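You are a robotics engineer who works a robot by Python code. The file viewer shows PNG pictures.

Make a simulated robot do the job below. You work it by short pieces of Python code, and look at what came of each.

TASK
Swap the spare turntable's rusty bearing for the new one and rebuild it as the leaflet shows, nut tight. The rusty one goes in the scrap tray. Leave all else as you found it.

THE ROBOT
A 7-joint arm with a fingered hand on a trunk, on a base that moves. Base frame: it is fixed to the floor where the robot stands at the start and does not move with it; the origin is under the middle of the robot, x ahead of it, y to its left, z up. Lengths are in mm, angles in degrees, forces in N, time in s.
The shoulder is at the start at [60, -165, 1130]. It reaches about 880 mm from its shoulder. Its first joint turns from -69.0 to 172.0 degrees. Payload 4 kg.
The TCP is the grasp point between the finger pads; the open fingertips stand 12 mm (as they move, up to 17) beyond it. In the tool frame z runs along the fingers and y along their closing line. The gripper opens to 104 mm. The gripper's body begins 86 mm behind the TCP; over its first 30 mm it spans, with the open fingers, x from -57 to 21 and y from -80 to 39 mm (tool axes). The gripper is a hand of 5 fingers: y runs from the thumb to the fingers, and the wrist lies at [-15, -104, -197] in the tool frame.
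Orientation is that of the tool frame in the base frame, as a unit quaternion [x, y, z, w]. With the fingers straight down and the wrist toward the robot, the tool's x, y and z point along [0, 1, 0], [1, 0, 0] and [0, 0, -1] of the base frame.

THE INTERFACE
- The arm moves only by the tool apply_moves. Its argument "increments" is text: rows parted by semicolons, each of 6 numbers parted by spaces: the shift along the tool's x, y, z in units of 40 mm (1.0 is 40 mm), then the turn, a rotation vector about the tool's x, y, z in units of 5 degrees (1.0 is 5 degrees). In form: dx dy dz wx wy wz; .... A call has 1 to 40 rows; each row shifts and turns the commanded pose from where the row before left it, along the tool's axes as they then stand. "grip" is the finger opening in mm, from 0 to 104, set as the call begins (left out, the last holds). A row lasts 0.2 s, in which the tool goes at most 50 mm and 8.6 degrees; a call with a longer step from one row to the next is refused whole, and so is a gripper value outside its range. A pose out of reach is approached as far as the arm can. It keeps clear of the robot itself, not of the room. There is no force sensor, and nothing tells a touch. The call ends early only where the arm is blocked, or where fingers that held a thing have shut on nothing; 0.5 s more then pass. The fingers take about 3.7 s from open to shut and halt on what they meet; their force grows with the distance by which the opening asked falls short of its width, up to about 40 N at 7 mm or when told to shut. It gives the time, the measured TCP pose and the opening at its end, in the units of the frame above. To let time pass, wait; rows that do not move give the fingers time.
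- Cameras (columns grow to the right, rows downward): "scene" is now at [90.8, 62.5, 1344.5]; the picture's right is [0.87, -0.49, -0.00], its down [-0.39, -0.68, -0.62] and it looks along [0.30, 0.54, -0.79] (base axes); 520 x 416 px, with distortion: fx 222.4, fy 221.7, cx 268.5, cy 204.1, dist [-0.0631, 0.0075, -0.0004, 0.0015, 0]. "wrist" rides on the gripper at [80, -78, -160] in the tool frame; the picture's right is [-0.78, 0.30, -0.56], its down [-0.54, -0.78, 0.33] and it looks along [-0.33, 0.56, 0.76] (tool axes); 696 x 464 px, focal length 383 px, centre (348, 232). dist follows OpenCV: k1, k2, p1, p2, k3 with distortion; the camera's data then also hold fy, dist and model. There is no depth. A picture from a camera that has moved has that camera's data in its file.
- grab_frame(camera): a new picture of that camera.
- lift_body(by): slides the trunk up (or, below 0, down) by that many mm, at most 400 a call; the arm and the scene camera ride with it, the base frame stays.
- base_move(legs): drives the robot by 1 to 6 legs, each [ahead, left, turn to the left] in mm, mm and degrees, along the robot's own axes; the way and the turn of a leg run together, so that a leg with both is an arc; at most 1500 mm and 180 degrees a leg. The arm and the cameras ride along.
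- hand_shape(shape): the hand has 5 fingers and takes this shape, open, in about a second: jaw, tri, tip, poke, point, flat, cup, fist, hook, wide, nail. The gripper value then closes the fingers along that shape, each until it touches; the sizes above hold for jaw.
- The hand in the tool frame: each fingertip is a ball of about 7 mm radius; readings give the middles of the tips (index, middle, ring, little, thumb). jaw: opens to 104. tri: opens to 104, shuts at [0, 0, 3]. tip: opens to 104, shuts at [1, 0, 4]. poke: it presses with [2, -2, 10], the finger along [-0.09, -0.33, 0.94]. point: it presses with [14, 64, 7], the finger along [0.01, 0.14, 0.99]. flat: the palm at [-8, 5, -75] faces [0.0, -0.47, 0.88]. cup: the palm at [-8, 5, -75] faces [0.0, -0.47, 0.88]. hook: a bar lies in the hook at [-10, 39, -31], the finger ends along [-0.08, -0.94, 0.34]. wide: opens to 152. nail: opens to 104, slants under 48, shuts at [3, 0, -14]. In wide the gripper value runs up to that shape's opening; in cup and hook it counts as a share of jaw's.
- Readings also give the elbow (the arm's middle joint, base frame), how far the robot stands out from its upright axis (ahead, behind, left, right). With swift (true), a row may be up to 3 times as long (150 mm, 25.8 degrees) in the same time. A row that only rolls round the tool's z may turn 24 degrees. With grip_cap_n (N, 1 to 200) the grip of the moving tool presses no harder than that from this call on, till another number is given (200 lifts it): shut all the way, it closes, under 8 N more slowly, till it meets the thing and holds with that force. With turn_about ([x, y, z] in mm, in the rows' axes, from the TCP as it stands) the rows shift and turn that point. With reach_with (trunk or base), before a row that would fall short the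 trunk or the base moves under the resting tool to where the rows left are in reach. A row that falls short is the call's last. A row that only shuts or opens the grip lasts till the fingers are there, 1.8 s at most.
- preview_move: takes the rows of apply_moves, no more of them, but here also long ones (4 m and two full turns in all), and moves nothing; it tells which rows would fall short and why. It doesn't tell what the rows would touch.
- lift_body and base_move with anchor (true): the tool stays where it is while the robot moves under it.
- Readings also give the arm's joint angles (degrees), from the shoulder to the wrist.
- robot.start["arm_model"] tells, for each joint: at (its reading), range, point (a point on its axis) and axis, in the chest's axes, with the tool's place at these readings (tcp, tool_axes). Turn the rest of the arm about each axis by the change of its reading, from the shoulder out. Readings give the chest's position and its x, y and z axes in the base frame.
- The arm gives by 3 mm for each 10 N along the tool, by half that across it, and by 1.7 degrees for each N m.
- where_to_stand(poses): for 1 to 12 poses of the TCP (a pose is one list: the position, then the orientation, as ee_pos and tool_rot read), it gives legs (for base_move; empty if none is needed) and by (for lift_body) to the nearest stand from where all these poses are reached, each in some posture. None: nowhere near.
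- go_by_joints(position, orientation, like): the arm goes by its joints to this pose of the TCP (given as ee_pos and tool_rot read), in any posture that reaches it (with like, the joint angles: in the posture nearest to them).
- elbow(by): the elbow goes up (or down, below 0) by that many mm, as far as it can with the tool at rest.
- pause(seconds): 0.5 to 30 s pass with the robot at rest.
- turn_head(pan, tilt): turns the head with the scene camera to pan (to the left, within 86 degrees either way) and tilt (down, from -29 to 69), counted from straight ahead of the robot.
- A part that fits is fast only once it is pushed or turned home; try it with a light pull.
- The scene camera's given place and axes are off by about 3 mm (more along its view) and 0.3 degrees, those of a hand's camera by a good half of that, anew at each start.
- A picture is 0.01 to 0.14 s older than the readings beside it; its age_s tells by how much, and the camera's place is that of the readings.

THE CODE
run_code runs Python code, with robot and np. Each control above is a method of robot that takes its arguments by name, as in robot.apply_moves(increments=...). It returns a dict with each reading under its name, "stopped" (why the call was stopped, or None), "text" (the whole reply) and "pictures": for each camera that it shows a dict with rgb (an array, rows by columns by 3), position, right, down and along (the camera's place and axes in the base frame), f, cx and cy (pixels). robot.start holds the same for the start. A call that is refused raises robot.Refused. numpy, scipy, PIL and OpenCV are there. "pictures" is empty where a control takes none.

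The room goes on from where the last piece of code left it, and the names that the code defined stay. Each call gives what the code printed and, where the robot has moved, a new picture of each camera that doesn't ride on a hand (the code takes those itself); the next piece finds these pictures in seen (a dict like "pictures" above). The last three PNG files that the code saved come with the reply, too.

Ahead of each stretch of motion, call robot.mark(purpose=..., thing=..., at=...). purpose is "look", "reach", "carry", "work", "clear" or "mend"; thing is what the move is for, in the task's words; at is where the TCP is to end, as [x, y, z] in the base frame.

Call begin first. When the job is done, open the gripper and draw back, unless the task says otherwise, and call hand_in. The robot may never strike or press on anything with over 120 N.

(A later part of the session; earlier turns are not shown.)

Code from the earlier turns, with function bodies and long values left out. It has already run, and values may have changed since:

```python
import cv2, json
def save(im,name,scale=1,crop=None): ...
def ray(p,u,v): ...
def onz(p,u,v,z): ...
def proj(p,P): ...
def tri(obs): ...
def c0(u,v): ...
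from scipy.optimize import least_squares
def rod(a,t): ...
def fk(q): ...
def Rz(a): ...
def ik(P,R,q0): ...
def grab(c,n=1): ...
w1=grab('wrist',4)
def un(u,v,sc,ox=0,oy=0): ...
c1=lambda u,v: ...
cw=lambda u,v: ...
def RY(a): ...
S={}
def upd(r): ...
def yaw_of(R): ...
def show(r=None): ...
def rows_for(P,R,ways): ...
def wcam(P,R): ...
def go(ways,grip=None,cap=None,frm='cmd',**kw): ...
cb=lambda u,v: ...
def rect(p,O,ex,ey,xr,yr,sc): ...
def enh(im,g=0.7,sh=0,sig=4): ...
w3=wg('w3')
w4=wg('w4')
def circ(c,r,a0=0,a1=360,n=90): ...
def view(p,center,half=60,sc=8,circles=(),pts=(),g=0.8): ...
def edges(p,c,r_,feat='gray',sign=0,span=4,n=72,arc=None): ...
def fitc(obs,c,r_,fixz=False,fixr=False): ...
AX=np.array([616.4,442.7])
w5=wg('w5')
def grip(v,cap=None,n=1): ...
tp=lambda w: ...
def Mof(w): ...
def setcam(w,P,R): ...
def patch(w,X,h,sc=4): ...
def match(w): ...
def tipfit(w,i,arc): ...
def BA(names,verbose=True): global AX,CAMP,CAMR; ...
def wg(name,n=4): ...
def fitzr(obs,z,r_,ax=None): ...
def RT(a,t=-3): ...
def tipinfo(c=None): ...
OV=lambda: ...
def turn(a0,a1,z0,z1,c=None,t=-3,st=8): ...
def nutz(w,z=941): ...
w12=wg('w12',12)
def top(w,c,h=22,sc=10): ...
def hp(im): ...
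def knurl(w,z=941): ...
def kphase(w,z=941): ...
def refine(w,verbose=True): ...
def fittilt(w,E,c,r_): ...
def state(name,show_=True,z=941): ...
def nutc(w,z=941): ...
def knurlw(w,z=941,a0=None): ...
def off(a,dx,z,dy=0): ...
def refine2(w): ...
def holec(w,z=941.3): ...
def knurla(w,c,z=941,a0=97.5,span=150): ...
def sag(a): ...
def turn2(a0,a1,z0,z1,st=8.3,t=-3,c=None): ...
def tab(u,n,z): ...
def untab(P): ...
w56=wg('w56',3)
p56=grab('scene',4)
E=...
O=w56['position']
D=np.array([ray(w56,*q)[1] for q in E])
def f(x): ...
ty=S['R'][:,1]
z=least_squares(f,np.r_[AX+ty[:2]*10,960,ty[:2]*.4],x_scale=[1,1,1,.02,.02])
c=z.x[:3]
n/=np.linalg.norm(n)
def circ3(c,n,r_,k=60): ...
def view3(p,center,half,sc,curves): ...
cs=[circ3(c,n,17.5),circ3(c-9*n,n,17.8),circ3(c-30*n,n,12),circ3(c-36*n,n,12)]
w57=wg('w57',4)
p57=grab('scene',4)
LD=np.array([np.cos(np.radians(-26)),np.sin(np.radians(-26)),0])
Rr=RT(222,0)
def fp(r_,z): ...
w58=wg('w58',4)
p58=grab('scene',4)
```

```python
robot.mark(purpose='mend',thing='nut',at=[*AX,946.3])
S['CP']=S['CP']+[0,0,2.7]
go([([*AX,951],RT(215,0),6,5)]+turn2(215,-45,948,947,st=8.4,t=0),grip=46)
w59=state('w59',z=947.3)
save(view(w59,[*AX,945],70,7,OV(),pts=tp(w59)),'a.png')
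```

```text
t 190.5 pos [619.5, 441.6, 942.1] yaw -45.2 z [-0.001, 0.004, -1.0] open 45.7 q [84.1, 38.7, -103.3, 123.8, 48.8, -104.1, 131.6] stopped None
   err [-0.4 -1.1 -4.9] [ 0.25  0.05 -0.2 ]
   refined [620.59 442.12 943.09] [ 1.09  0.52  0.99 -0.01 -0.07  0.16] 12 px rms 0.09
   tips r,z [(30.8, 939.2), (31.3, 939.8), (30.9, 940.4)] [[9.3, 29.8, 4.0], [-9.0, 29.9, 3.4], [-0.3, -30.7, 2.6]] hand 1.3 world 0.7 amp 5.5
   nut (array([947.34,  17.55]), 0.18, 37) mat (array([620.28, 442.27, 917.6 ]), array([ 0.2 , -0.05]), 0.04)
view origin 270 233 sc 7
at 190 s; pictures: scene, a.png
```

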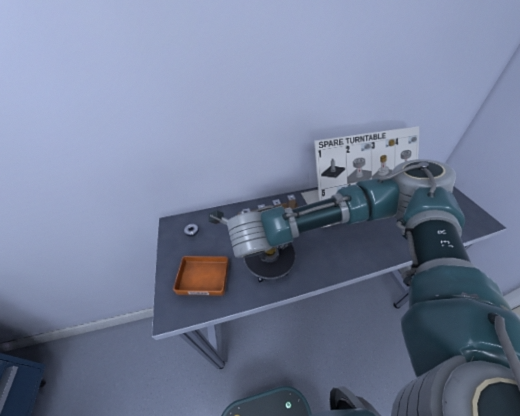

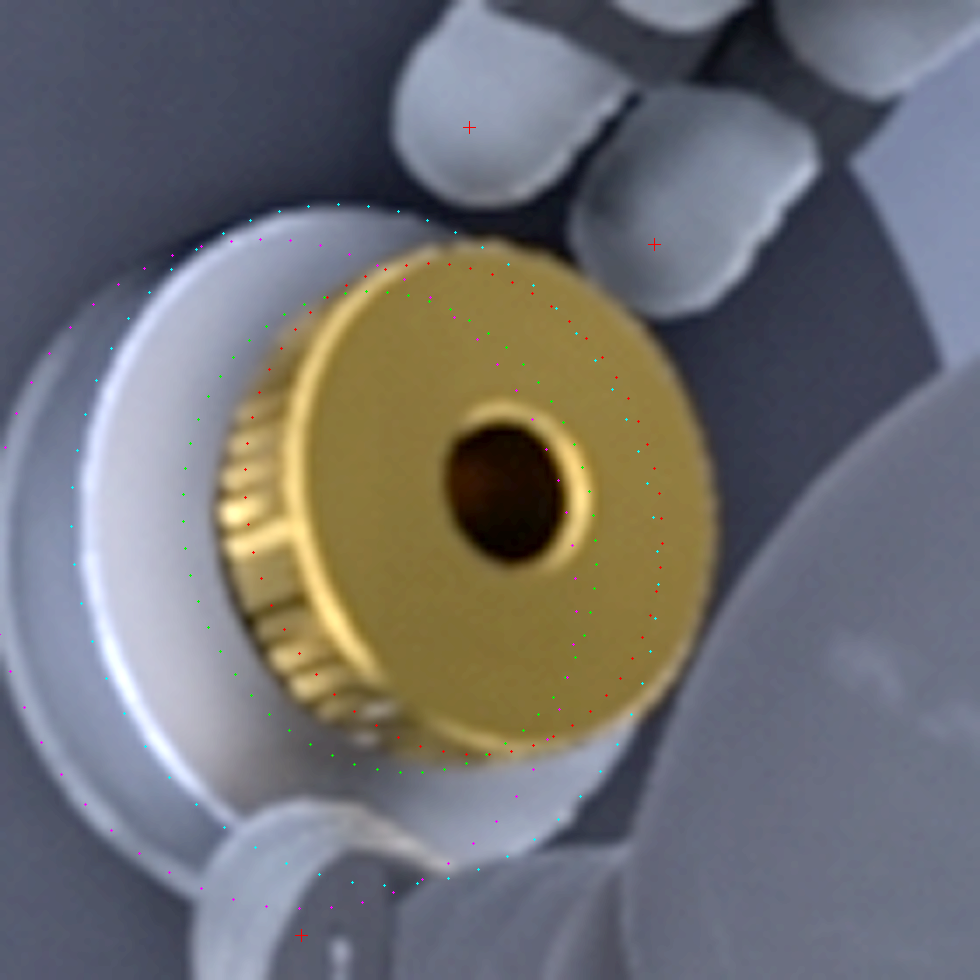

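```python
def sync(w): S['CP']=w['Pt'].copy()
def nutpose(w,c,r_=17.55,arc=[(-60,30),(95,135)]):
    E=edges(w,c,r_,'yellow',-1,6,n=120,arc=arc);return fitc([(w,E)],c,r_,fixr=True)
sync(w59)
robot.mark(purpose='carry',thing='nut',at=[*AX,960])
go([([*AX,946.2],RT(-45,0),2)],grip=38)
grip(0,cap=6);tipinfo()
w60=state('w60',z=947.3)
go([([*AX,947.5],RT(-30,0),2),([*AX,959],RT(-30,0),4)]);tipinfo()
w61=wg('w61');refine(w61)
def incyl(w,zs,r_,c=(0,0)):
    return [circ3(w['Pt']+w['Rt']@np.array([c[0],c[1],z]),w['Rt'][:,2],rr) for z,rr in zip(zs,r_)]
save(np.hstack([view3(w,w['Pt'],70,6,incyl(w,[-1.1,8],[17.55,17.8])) for w in (w60,w61)]),'a.png')
```

```text
t 191.4 pos [620.9, 442.7, 946.5] yaw -45.0 z [0.001, -0.002, -1.0] open 37.9 q [84.3, 38.8, -102.8, 123.8, 49.4, -104.3, 131.1] stopped None
   err [1.  0.  0.3] [-0.14 -0.08  0.02]
t 192.7 pos [620.8, 442.7, 946.3] yaw -44.9 z [0.002, -0.001, -1.0] open 31.6 q [84.3, 38.7, -102.8, 123.8, 49.4, -104.2, 131.1] stopped None
   tips [[9.7, 20.8, 4.6], [-9.1, 20.7, 4.1], [-24.6, -6.7, -60.5], [-35.1, -8.4, -66.1], [-0.6, -24.6, 3.0]] err [0.9 0.  0.1]
   tips r,z [(23.1, 941.7), (23.3, 942.2), (24.2, 943.3)]
   refined [619.87 442.3  946.33] [-0.93 -0.4   0.03  0.02  0.06 -0.04] 12 px rms 0.09
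   tips r,z [(22.6, 941.7), (22.3, 942.2), (25.0, 943.3)] [[9.7, 20.8, 4.6], [-9.1, 20.7, 4.1], [-0.6, -24.6, 3.0]] hand 7.2 world 6.9 amp 2.0
   nut (array([947.46,  17.55]), 0.28, 37) mat (array([620.3 , 442.35, 917.75]), array([ 0.27, -0.01]), 0.05)
t 194.2 pos [619.0, 441.8, 959.6] yaw -30.2 z [0.001, -0.004, -1.0] open 30.3 q [88.7, 43.3, -105.4, 128.4, 46.3, -95.7, 118.6] stopped None
   err [-0.9 -0.9  0.6] [-0.24 -0.08 -0.23]
   tips r,z [(22.2, 954.9), (22.6, 955.2), (24.8, 956.7)]
   refined [619.81 442.26 959.44] [ 0.81  0.46 -0.16 -0.02 -0.01  0.02] 11 px rms 0.10
view origin 269 234 sc 6
view origin 269 234 sc 6
at 194 s; pictures: scene, a.png
```

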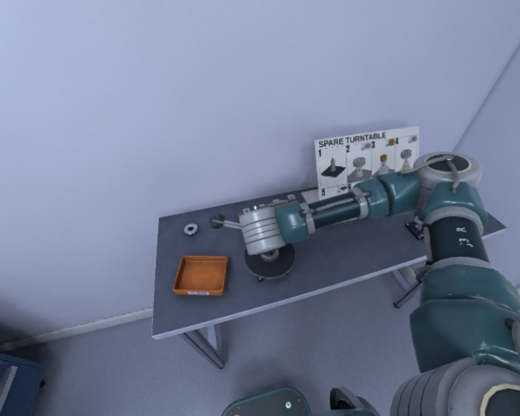

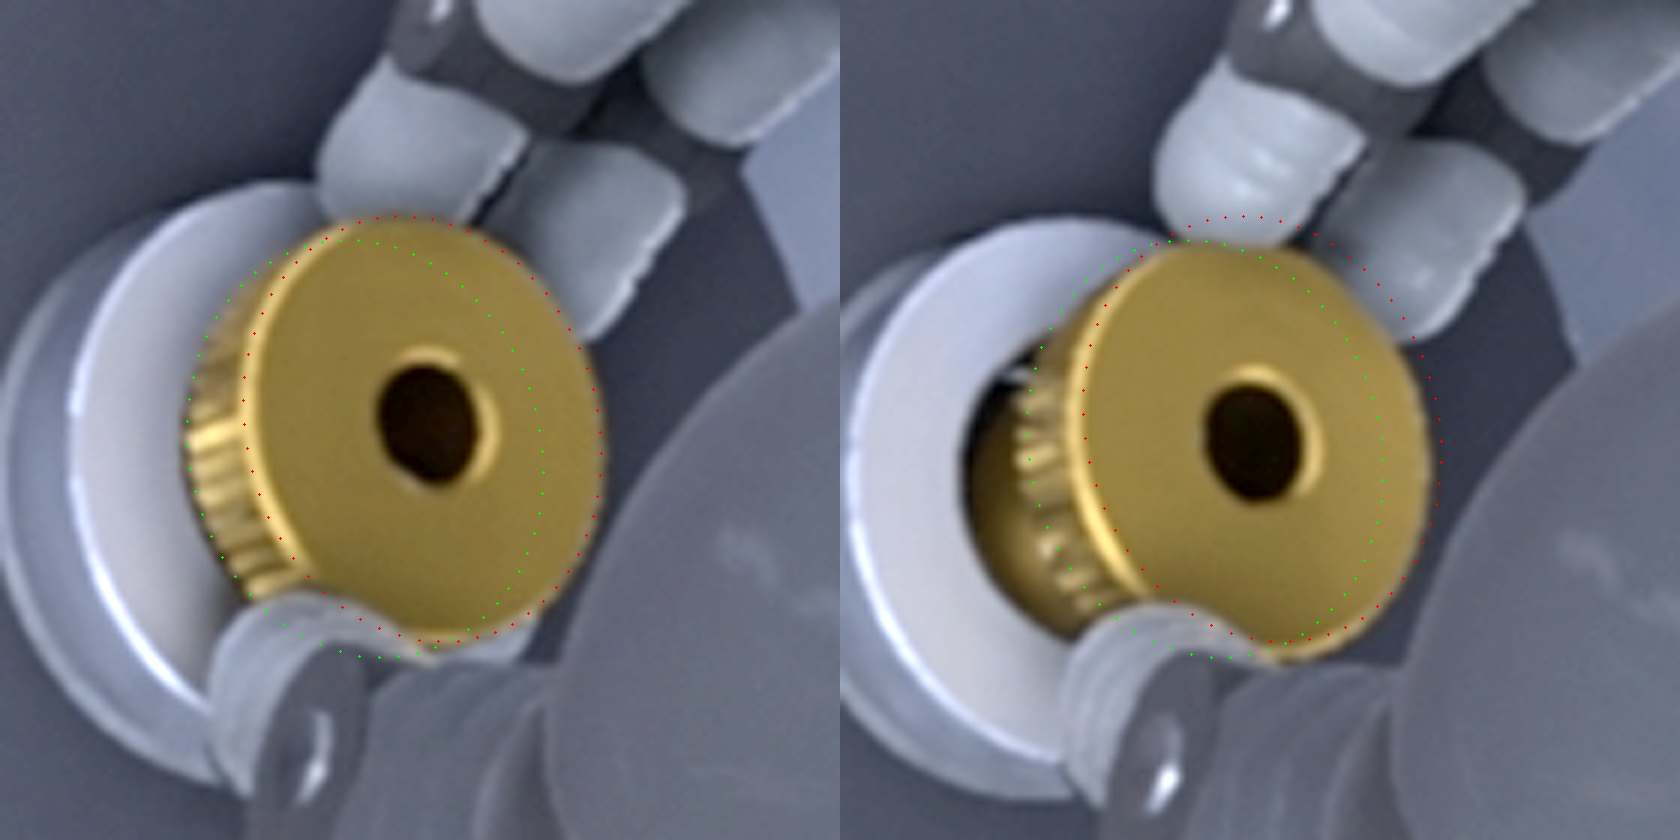

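```python
def fit3(w,E,c,r_,n0=(0,0)):
    O=w['position'];D=np.array([ray(w,*q)[1] for q in E])
    def f(x):
        n=np.array([x[3],x[4],1.]);Q=O+D*(((x[:3]-O)@n)/(D@n))[:,None];return np.linalg.norm(Q-x[:3],axis=1)-r_
    z=least_squares(f,np.r_[c,n0],x_scale=[1,1,1,.02,.02],loss='soft_l1',f_scale=.1);c=z.x[:3];n=np.r_[z.x[3:],1];n/=np.linalg.norm(n)
    print('   centre',c,'tilt %.1f'%np.degrees(np.arccos(n[2])),'tool',w['Rt'].T@(c-w['Pt']),w['Rt'].T@n,'res %.2f'%np.median(abs(z.fun)));return c,n
w62=wg('w62');refine(w62)
res=[]
for w,c0_ in ((w60,[0,0,-1.1]),(w61,[0,-1.7,0]),(w62,[0,-1.7,0])):
    c=w['Pt']+w['Rt']@np.array(c0_)
    E=np.vstack([edges(w,c,17.55,'yellow',-1,4,n=120,arc=[(-85,125)])])
    res.append(fit3(w,E,c,17.55))
c,n=res[-1]
save(view3(w62,c,60,8,[circ3(c,n,17.55),circ3(c-9*n,n,17.7),circ3(c-30*n,n,12.3),circ([*AX,930.5],14.3)]),'a.png')
```

```text
refined [619.8  442.27 959.44] [ 0.8   0.47 -0.16 -0.02 -0.01  0.02] 11 px rms 0.10
   centre [617.76 441.91 949.51] tilt 3.1 tool [ 1.62 -1.4  -3.18] [ 0.05 -0.02 -1.  ] res 0.08
   centre [618.38 440.15 959.04] tilt 6.1 tool [ 0.81 -2.42  0.41] [ 0.09 -0.05 -0.99] res 0.10
   centre [618.54 440.27 958.88] tilt 5.8 tool [ 0.68 -2.26  0.56] [ 0.09 -0.04 -1.  ] res 0.10
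view origin 276 248 sc 8
at 194 s; pictures: a.png
```

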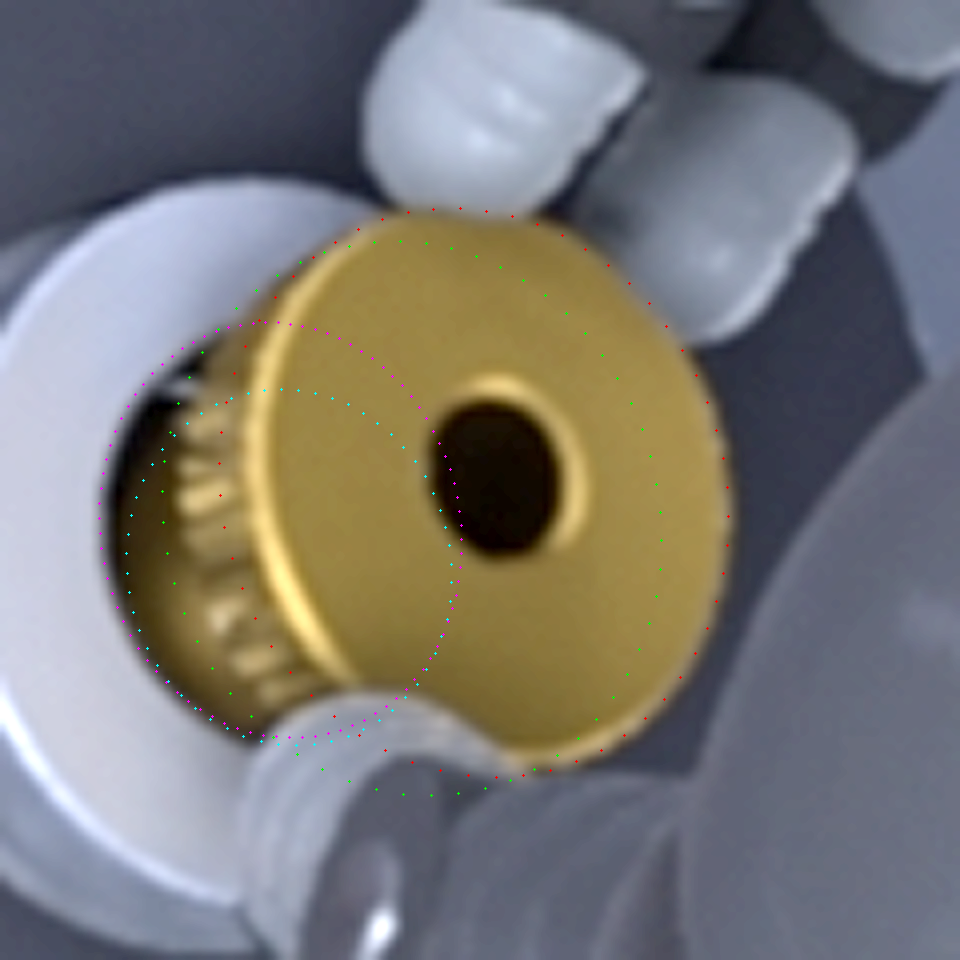

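```python
upd(robot.pause(seconds=2));show()
w63=wg('w63');refine(w63);print(w63['tips'][[0,1,4]])
c=w63['Pt']+w63['Rt']@np.array([0,-1.7,0])
c,n=fit3(w63,edges(w63,c,17.55,'yellow',-1,5,n=120,arc=[(-85,125)]),c,17.55)
save(np.hstack([view3(w,w['Pt'],70,6,incyl(w,[-1.1,8],[17.55,17.8])) for w in (w62,w63)]),'a.png')
```

```text
t 196.2 pos [618.8, 442.0, 959.8] yaw -30.2 z [0.001, -0.004, -1.0] open 30.7 q [88.7, 43.3, -105.4, 128.3, 46.4, -95.7, 118.5] stopped None
   refined [619.55 442.36 959.59] [ 0.75  0.36 -0.21 -0.01  0.    0.02] 10 px rms 0.09
[[  9.7  20.8   4.6]
 [ -8.5  20.    4.1]
 [  0.4 -24.3   2.9]]
   centre [617.79 440.51 959.12] tilt 5.8 tool [ 1.19 -2.25  0.48] [ 0.09 -0.05 -0.99] res 0.14
view origin 269 234 sc 6
view origin 269 234 sc 6
at 196 s; pictures: scene, a.png
```

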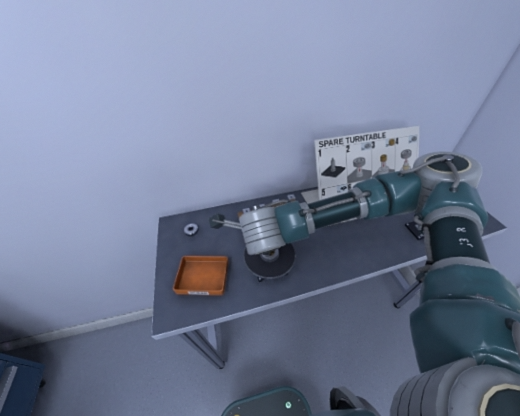

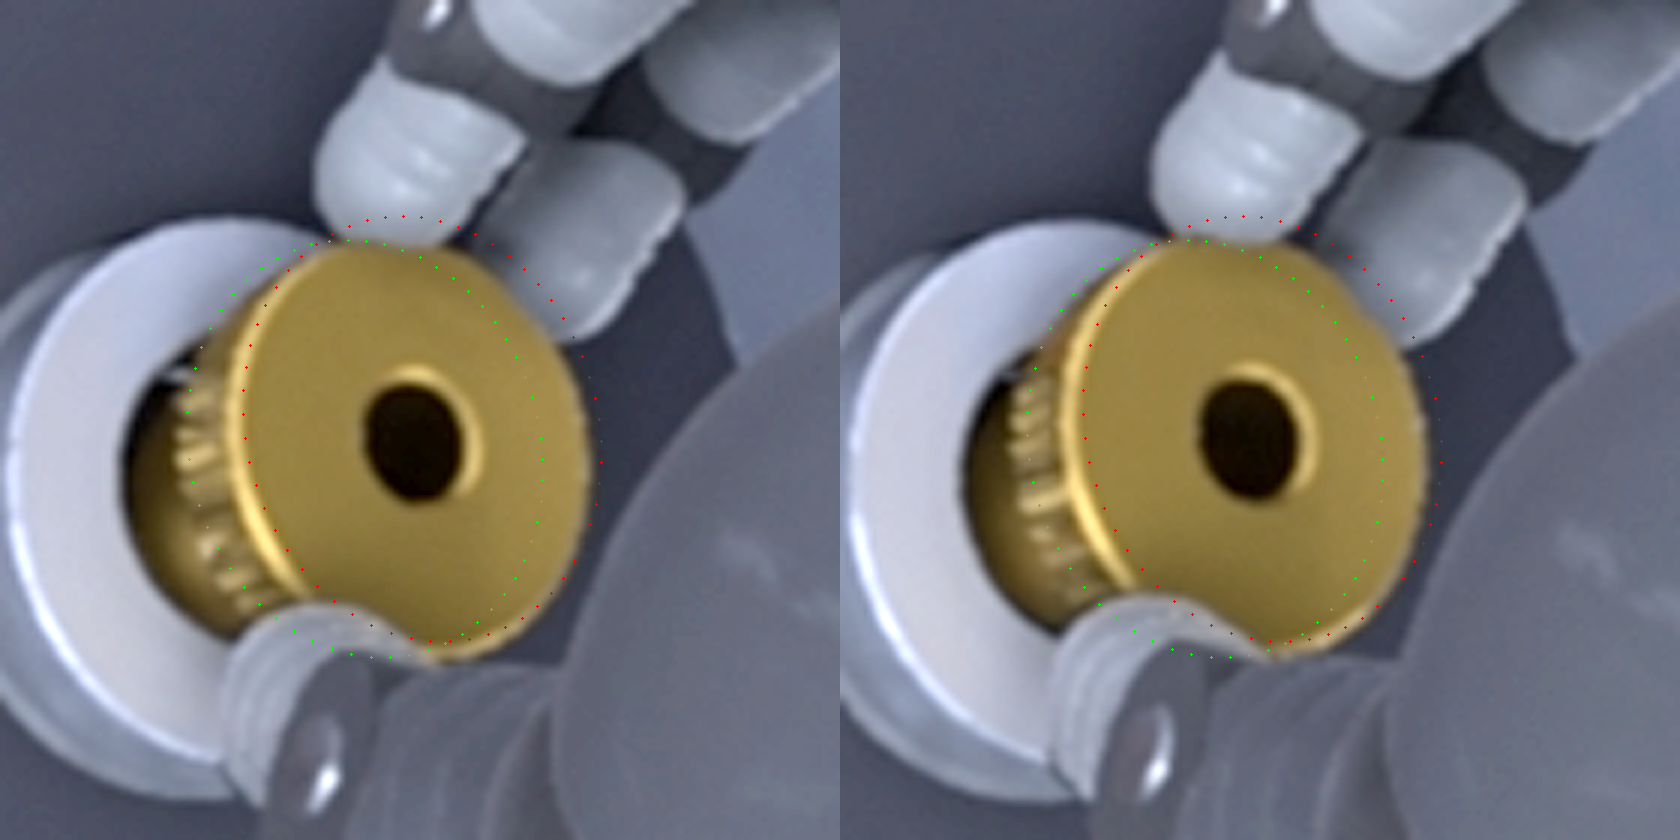

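```python
print('corner',tri([(w1,*cw(90,34)),(w12,*cw(1001,315))]))
print('leaf foot',tri([(w3,*cw(688,416)),(w4,*cw(600,211)),(w5,*cw(636,167)),(w1,*cw(806,843))]))
NP=tab(490,70,0)[:2]
robot.mark(purpose='carry',thing='nut',at=[*NP,884])
go([([*AX,978],RT(-30,0),5),([*NP,970],RT(-30,0),16),([*NP,905],RT(-30,0),13)])
w64=wg('w64');refine(w64);p64=grab('scene',4)
c=w64['Pt']+w64['Rt']@np.array([0,-1.7,0])
c,n=fit3(w64,edges(w64,c,17.55,'yellow',-1,5,n=120,arc=[(-85,125)]),c,17.55)
save(view3(w64,c,60,8,[circ3(c,n,17.55),circ3(c-9*n,n,17.7),circ3(c-30*n,n,12.3)]),'a.png');save(enh(w64['rgb']),'b.png',2);save(view(p64,c,40,12),'c.png')
```

```text
corner (array([205.61, 637.82, 847.32]), [0.3, 0.3])
leaf foot (array([809.56, 592.53, 850.04]), [0.69, 0.53, 0.21, 0.75])
t 200.4 pos [767.1, 449.7, 903.7] yaw -30.2 z [0.0, 0.002, -1.0] open 28.8 q [84.1, 70.7, -113.5, 131.7, 30.2, -77.7, 106.5] stopped None
   err [ 1.1  0.8 -1.3] [ 0.11 -0.02 -0.23]
   refined [767.18 450.78 903.71] [ 0.08  1.08  0.01 -0.02 -0.02  0.  ] 3 px rms 0.08
   centre [765.81 449.38 901.74] tilt 8.1 tool [ 0.94 -1.72  1.98] [ 0.13 -0.05 -0.99] res 0.08
view origin 275 247 sc 8
view origin 281 215 sc 12
at 200 s; pictures: scene, a.png, b.png, c.png
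```

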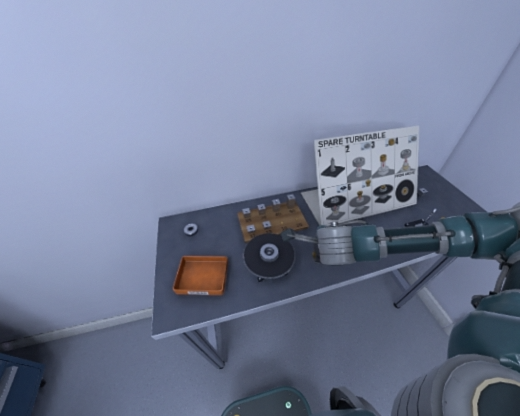

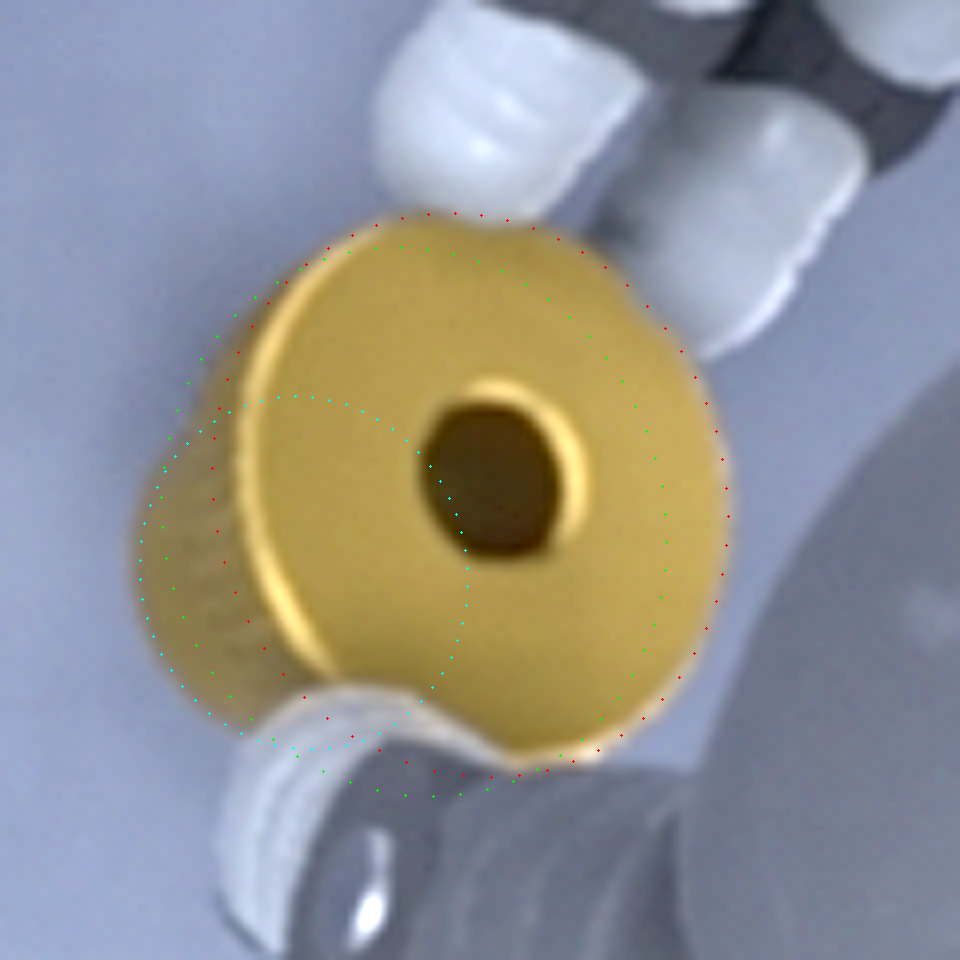

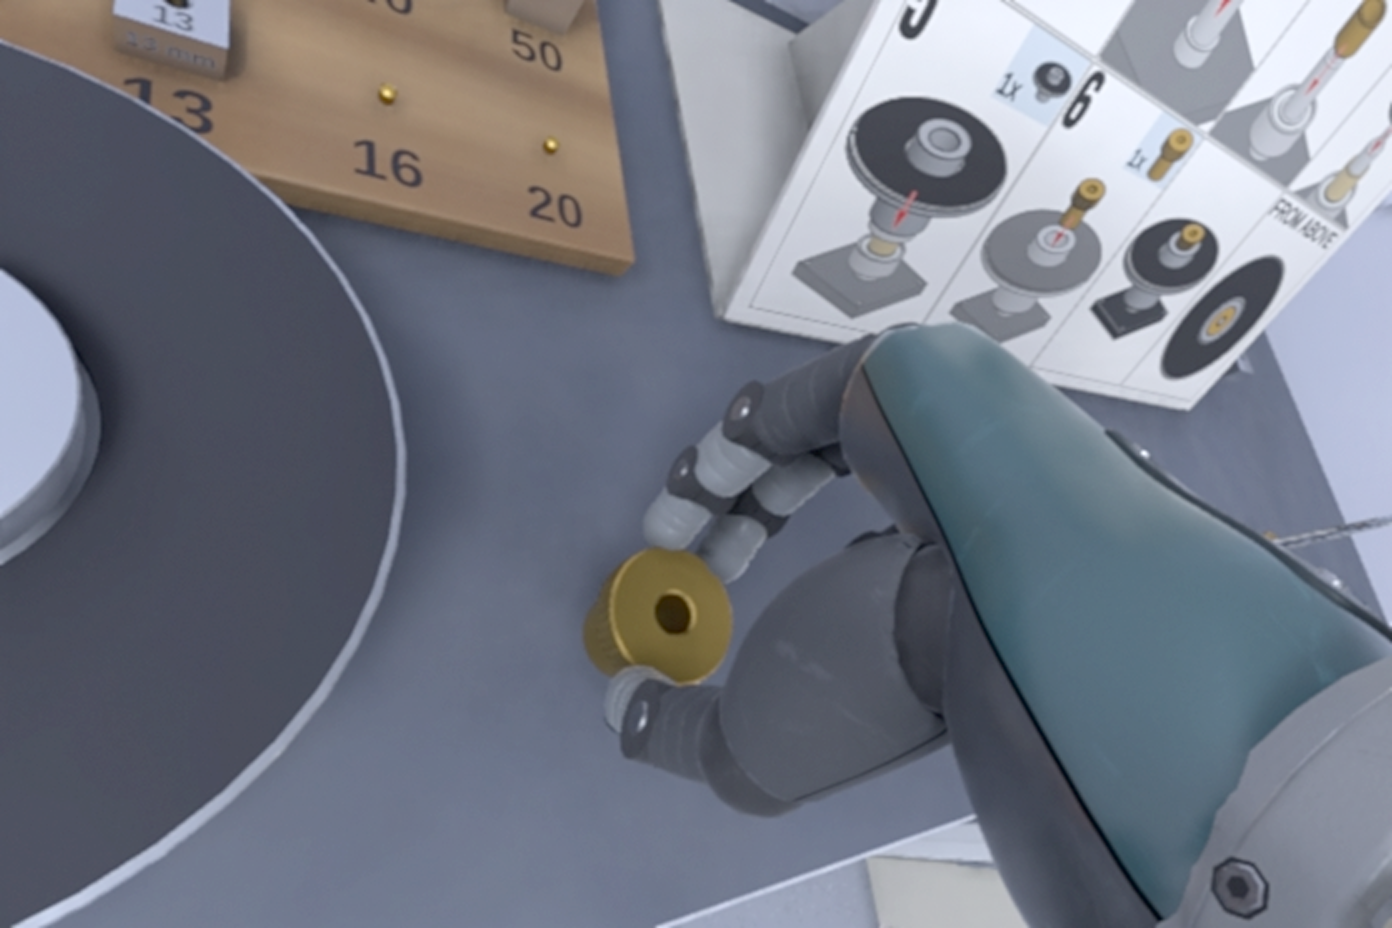

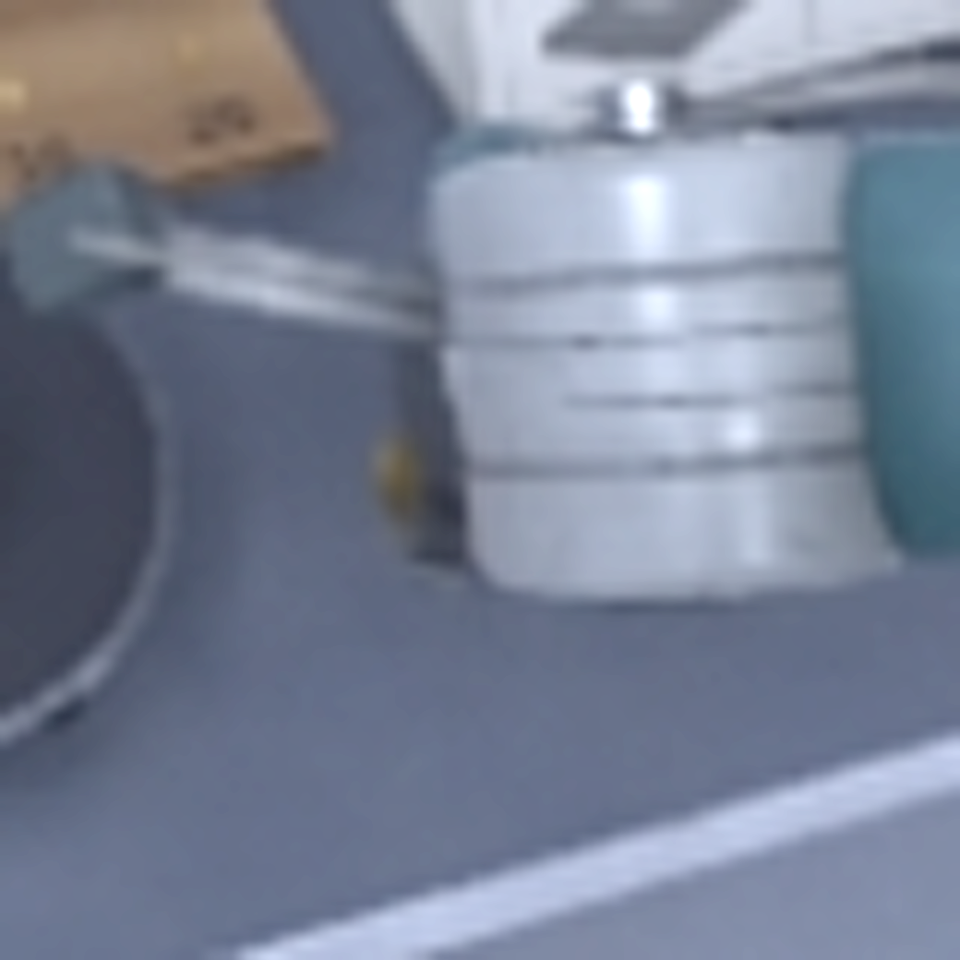

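```python
ZT=848.5
sync(w64)
robot.mark(purpose='carry',thing='nut',at=[*NP,878])
go([([*NP,886],RT(-30,0),9),([*NP,878],RT(-30,0),2.7)])
w65=wg('w65');refine(w65)
c=w65['Pt']+w65['Rt']@np.array([0,-1.7,0])
c,n=fit3(w65,edges(w65,c,17.55,'yellow',-1,5,n=120,arc=[(-85,125)]),c,17.55)
save(np.hstack([view3(w,w['Pt'],70,6,incyl(w,[-1.1,8],[17.55,17.8])+[circ([*(w['Pt']+w['Rt']@np.array([0,-1.7,0]))[:2],ZT],12.3)]) for w in (w64,w65)]),'a.png')
```

```text
t 201.8 pos [764.7, 447.4, 881.1] yaw -30.2 z [0.002, 0.002, -1.0] open 29.5 q [80.6, 69.2, -114.3, 129.8, 26.6, -76.4, 108.9] stopped None
   err [-1.3 -1.5  3.1] [ 0.1  -0.13 -0.23]
   refined [765.95 448.13 881.09] [ 1.25  0.73 -0.01  0.01 -0.04 -0.02] 2 px rms 0.11
   centre [765.   446.69 880.6 ] tilt 5.8 tool [ 0.52 -1.64  0.48] [ 0.08 -0.06 -1.  ] res 0.07
view origin 269 234 sc 6
view origin 269 234 sc 6
at 202 s; pictures: scene, a.png
```

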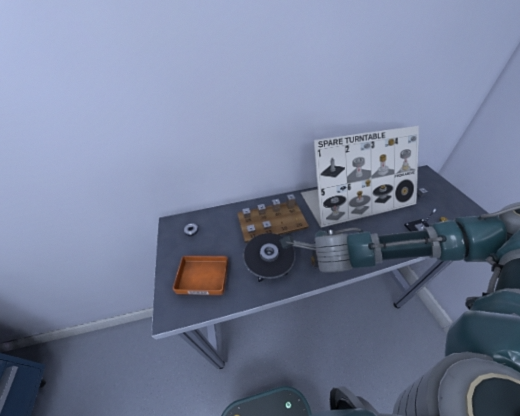

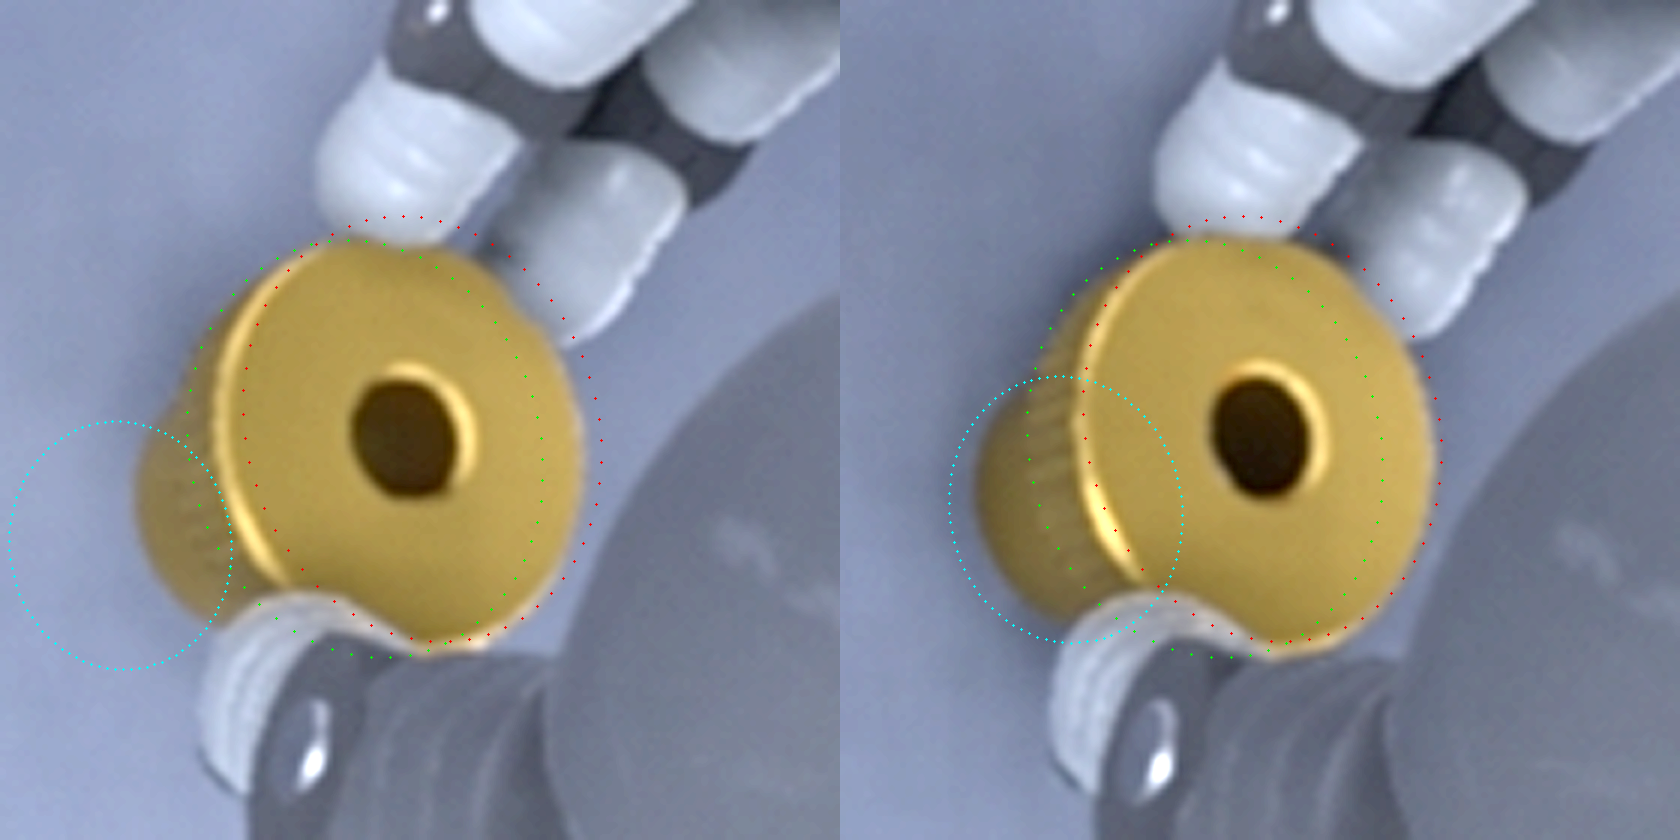

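```python
robot.mark(purpose='clear',thing='nut',at=[*NP,930])
grip(46)
w66=wg('w66');refine(w66)
c=w66['Pt']+w66['Rt']@np.array([0,-1,-1])
E66=edges(w66,c,17.55,'yellow',-1,7,n=120,arc=[(-85,125)]);c,n=fit3(w66,E66,c,17.55)
save(view3(w66,w66['Pt'],70,6,[circ3(c,n,17.55)]),'a.png')
robot.mark(purpose='reach',thing='platter',at=[*AX,965])
go([([*NP,905],RT(-30,0),14),([*(NP*.8+AX*.2),962],RT(-30,0),28),([*AX,965],RT(-35,0),30)],grip=68)
w67=wg('w67');refine(w67);p67=grab('scene',4)
save(enh(w67['rgb']),'b.png',2);save(view(w67,[*AX,925],60,8,[([*AX,929.8],25.3),([*AX,917.2],26)]),'c.png')
```

```text
t 203.3 pos [765.0, 447.1, 879.4] yaw -30.1 z [0.0, 0.002, -1.0] open 45.7 q [80.5, 69.0, -114.4, 129.6, 26.5, -76.3, 109.1] stopped None
   tips [[8.9, 29.9, 4.1], [-8.7, 30.3, 4.6], [-24.6, -7.4, -55.8], [-37.0, -6.5, -62.7], [-0.5, -30.9, 2.9]] err [-1.  -1.8  1.4]
   refined [765.71 448.4  879.33] [ 0.71  1.3  -0.07  0.01 -0.02 -0.01] 2 px rms 0.13
   centre [765.41 446.58 880.91] tilt 3.3 tool [-0.19 -1.83 -1.59] [ 0.03 -0.05 -1.  ] res 0.04
view origin 269 234 sc 6
t 205.6 pos [619.6, 440.8, 966.2] yaw -35.1 z [0.0, 0.002, -1.0] open 68.5 q [88.3, 42.1, -103.8, 128.1, 48.4, -99.7, 122.8] stopped None
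   err [-0.3 -1.9  1.2] [ 0.11 -0.02 -0.11]
   refined [619.65 440.35 966.21] [ 0.05 -0.45  0.01 -0.04  0.01 -0.03] 11 px rms 0.09
view origin 242 254 sc 8
at 206 s; pictures: scene, a.png, b.png, c.png
```

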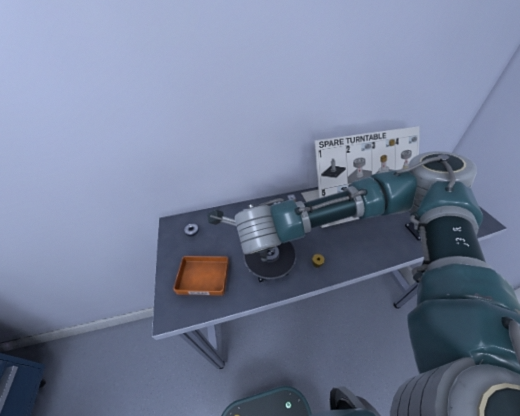

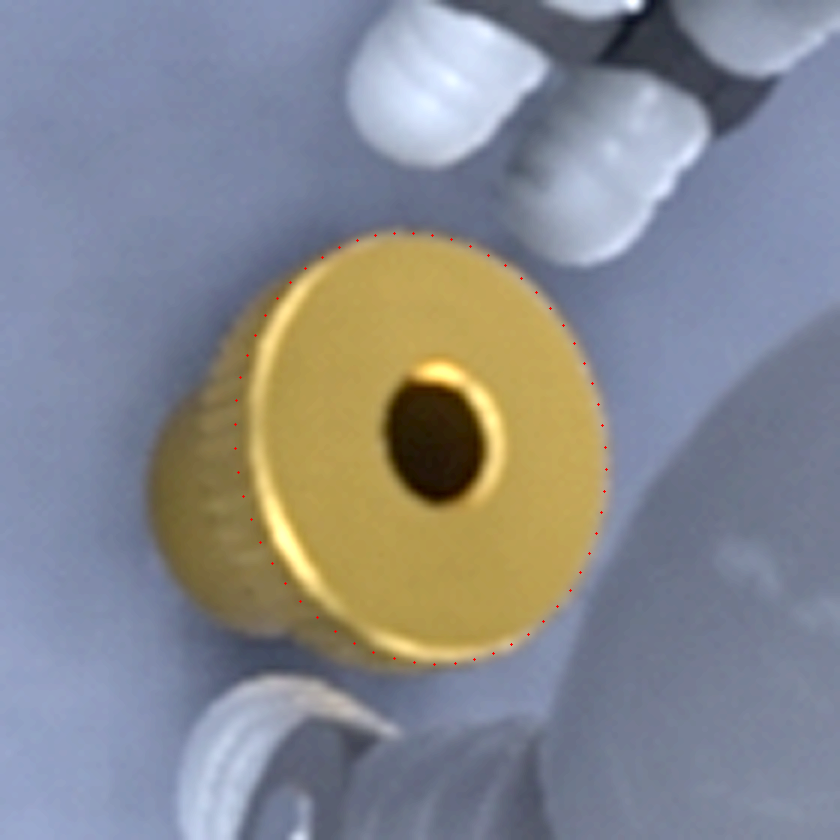

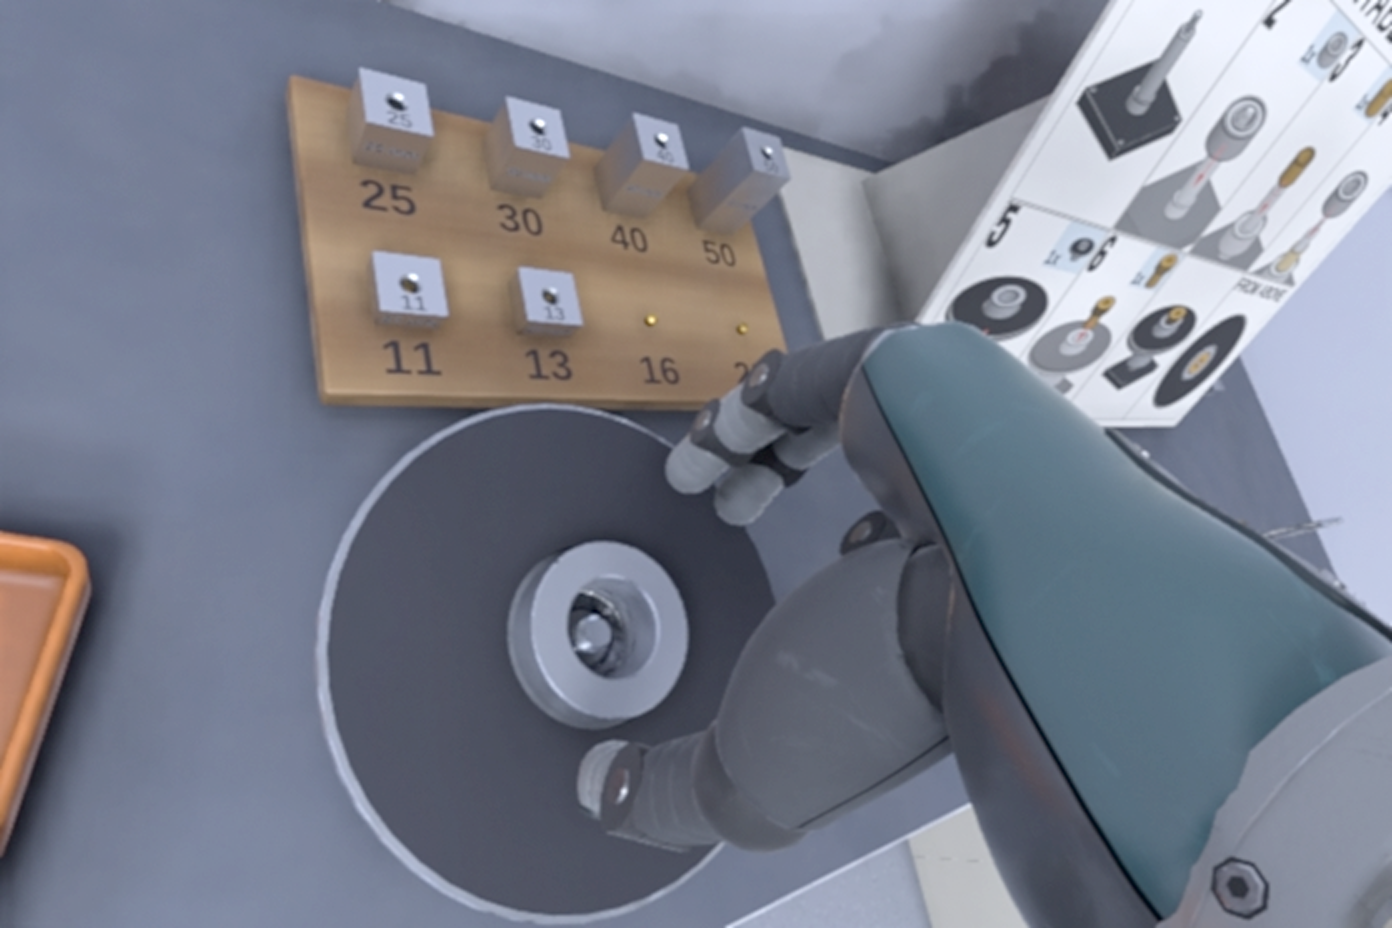

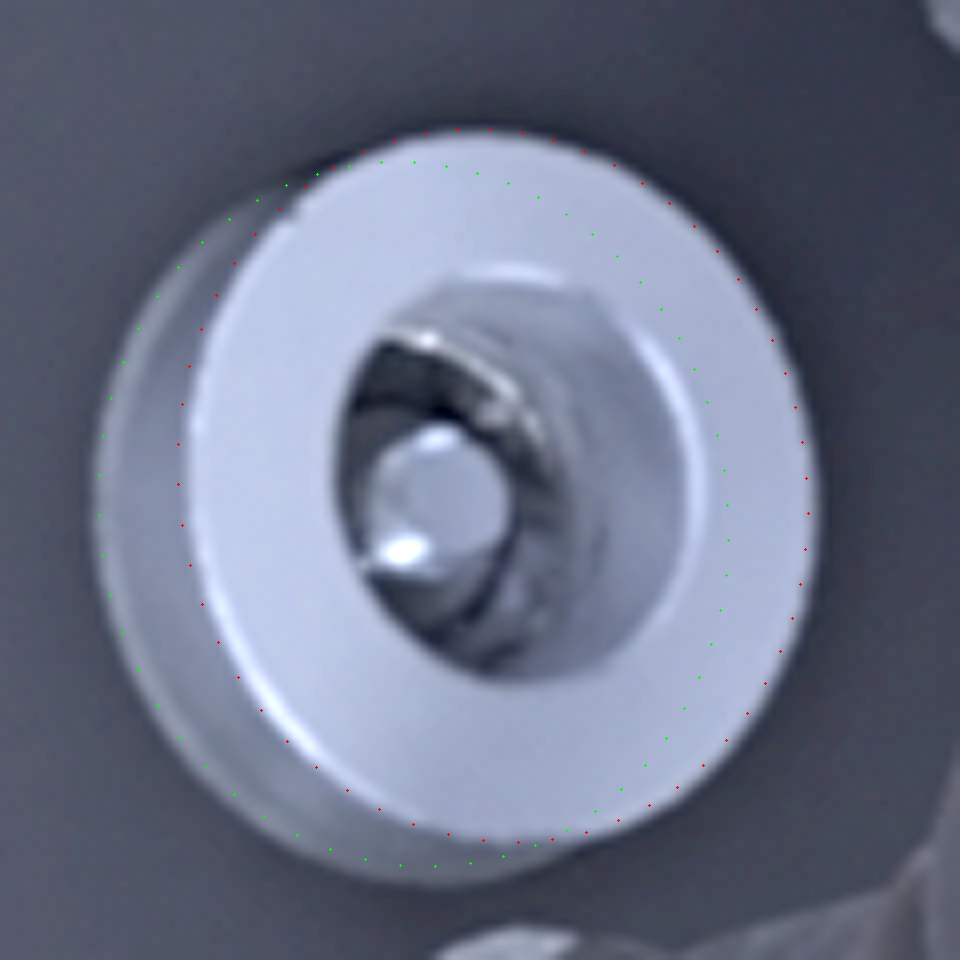

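```python
NUT=np.array([765.5,446.7,879.5])
sync(w67)
robot.mark(purpose='reach',thing='platter',at=[*AX,930])
go([([*AX,938],RT(-35,-.7),14),([*AX,930],RT(-35,-.7),4)],grip=57)
w68=wg('w68');refine(w68);tipinfo()
```

```text
t 206.8 pos [618.8, 445.1, 930.1] yaw -35.0 z [0.007, 0.005, -1.0] open 57.9 q [84.1, 40.9, -106.1, 125.4, 43.1, -97.8, 123.7] stopped None
   err [-1.1  2.4  0.1] [-0.38 -0.16  0.  ]
   refined [619.27 443.06 931.08] [ 0.47 -2.04  0.98  0.09 -0.01 -0.02] 10 px rms 0.10
   tips r,z [(39.3, 925.4), (38.3, 926.4), (34.6, 927.4)]
at 207 s; pictures: scene
```

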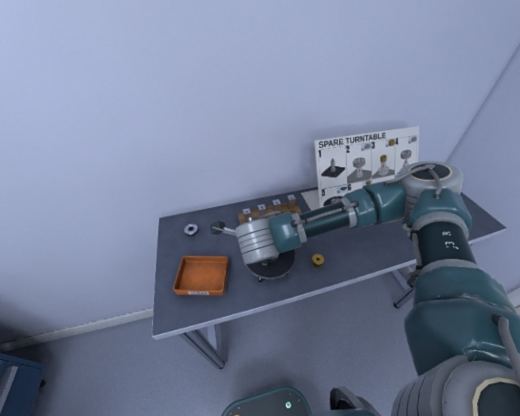

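```python
RP=RT(-35,-1.6)
go([([*AX,928.8],RP,2)]);grip(0,cap=13);tipinfo()
w69=wg('w69');refine(w69)
def matfit(w,c,arc=[(60,300)],span=8):
    E=edges(w,c,72.84,'gray',1,span,n=144,arc=arc);return fit3(w,E,c,72.84)
c,n=matfit(w69,np.r_[AX,917.4]);MT=w69['Rt'].T@(c-w69['Pt'])
robot.mark(purpose='carry',thing='platter',at=[*AX,950])
go([([*AX,950],RP,5)]);tipinfo()
w70=wg('w70');refine(w70);c,n=matfit(w70,w70['Pt']+w70['Rt']@MT)
save(np.hstack([view3(w,w['Pt'],80,5,incyl(w,[0],[25.3])) for w in (w69,w70)]),'a.png')
```

```text
t 207.5 pos [617.7, 442.8, 931.4] yaw -35.0 z [0.01, 0.023, -1.0] open 58.1 q [83.9, 40.5, -106.4, 125.4, 42.2, -98.3, 124.2] stopped None
   err [-2.2  0.1  2.6] [-0.21 -0.02  0.  ]
t 209.2 pos [618.5, 444.6, 932.0] yaw -35.0 z [0.01, 0.023, -1.0] open 39.6 q [84.0, 40.5, -106.4, 125.4, 42.1, -98.4, 124.3] stopped None
   tips [[10.7, 23.9, 4.2], [-8.9, 26.4, 4.7], [-24.4, -6.2, -60.5], [-35.5, -7.2, -66.9], [-0.1, -32.9, 3.2]] err [-1.4  1.9  3.2]
   tips r,z [(28.3, 928.4), (28.6, 928.0), (31.6, 928.0)]
   refined [618.74 444.34 931.78] [ 0.24 -0.26 -0.22  0.    0.06 -0.11] 10 px rms 0.09
   centre [619.82 441.81 918.34] tilt 1.0 tool [-1.89 -2.32 13.4 ] [ 0.    0.01 -1.  ] res 0.05
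t 210.7 pos [617.9, 444.4, 948.3] yaw -35.0 z [0.013, 0.026, -1.0] open 39.3 q [87.0, 40.7, -106.2, 126.9, 45.1, -99.4, 124.2] stopped None
   err [-2.   1.7 -1.7] [-0.   -0.18  0.  ]
   tips r,z [(27.7, 944.6), (27.9, 946.2), (32.0, 944.1)]
   refined [619.05 443.85 948.31] [ 1.15 -0.55  0.01 -0.04 -0.02 -0.02] 10 px rms 0.09
   centre [619.72 441.15 934.53] tilt 1.8 tool [-1.52 -2.69 13.71] [-0.02  0.   -1.  ] res 0.05
view origin 259 224 sc 5
view origin 259 224 sc 5
at 211 s; pictures: scene, a.png
```

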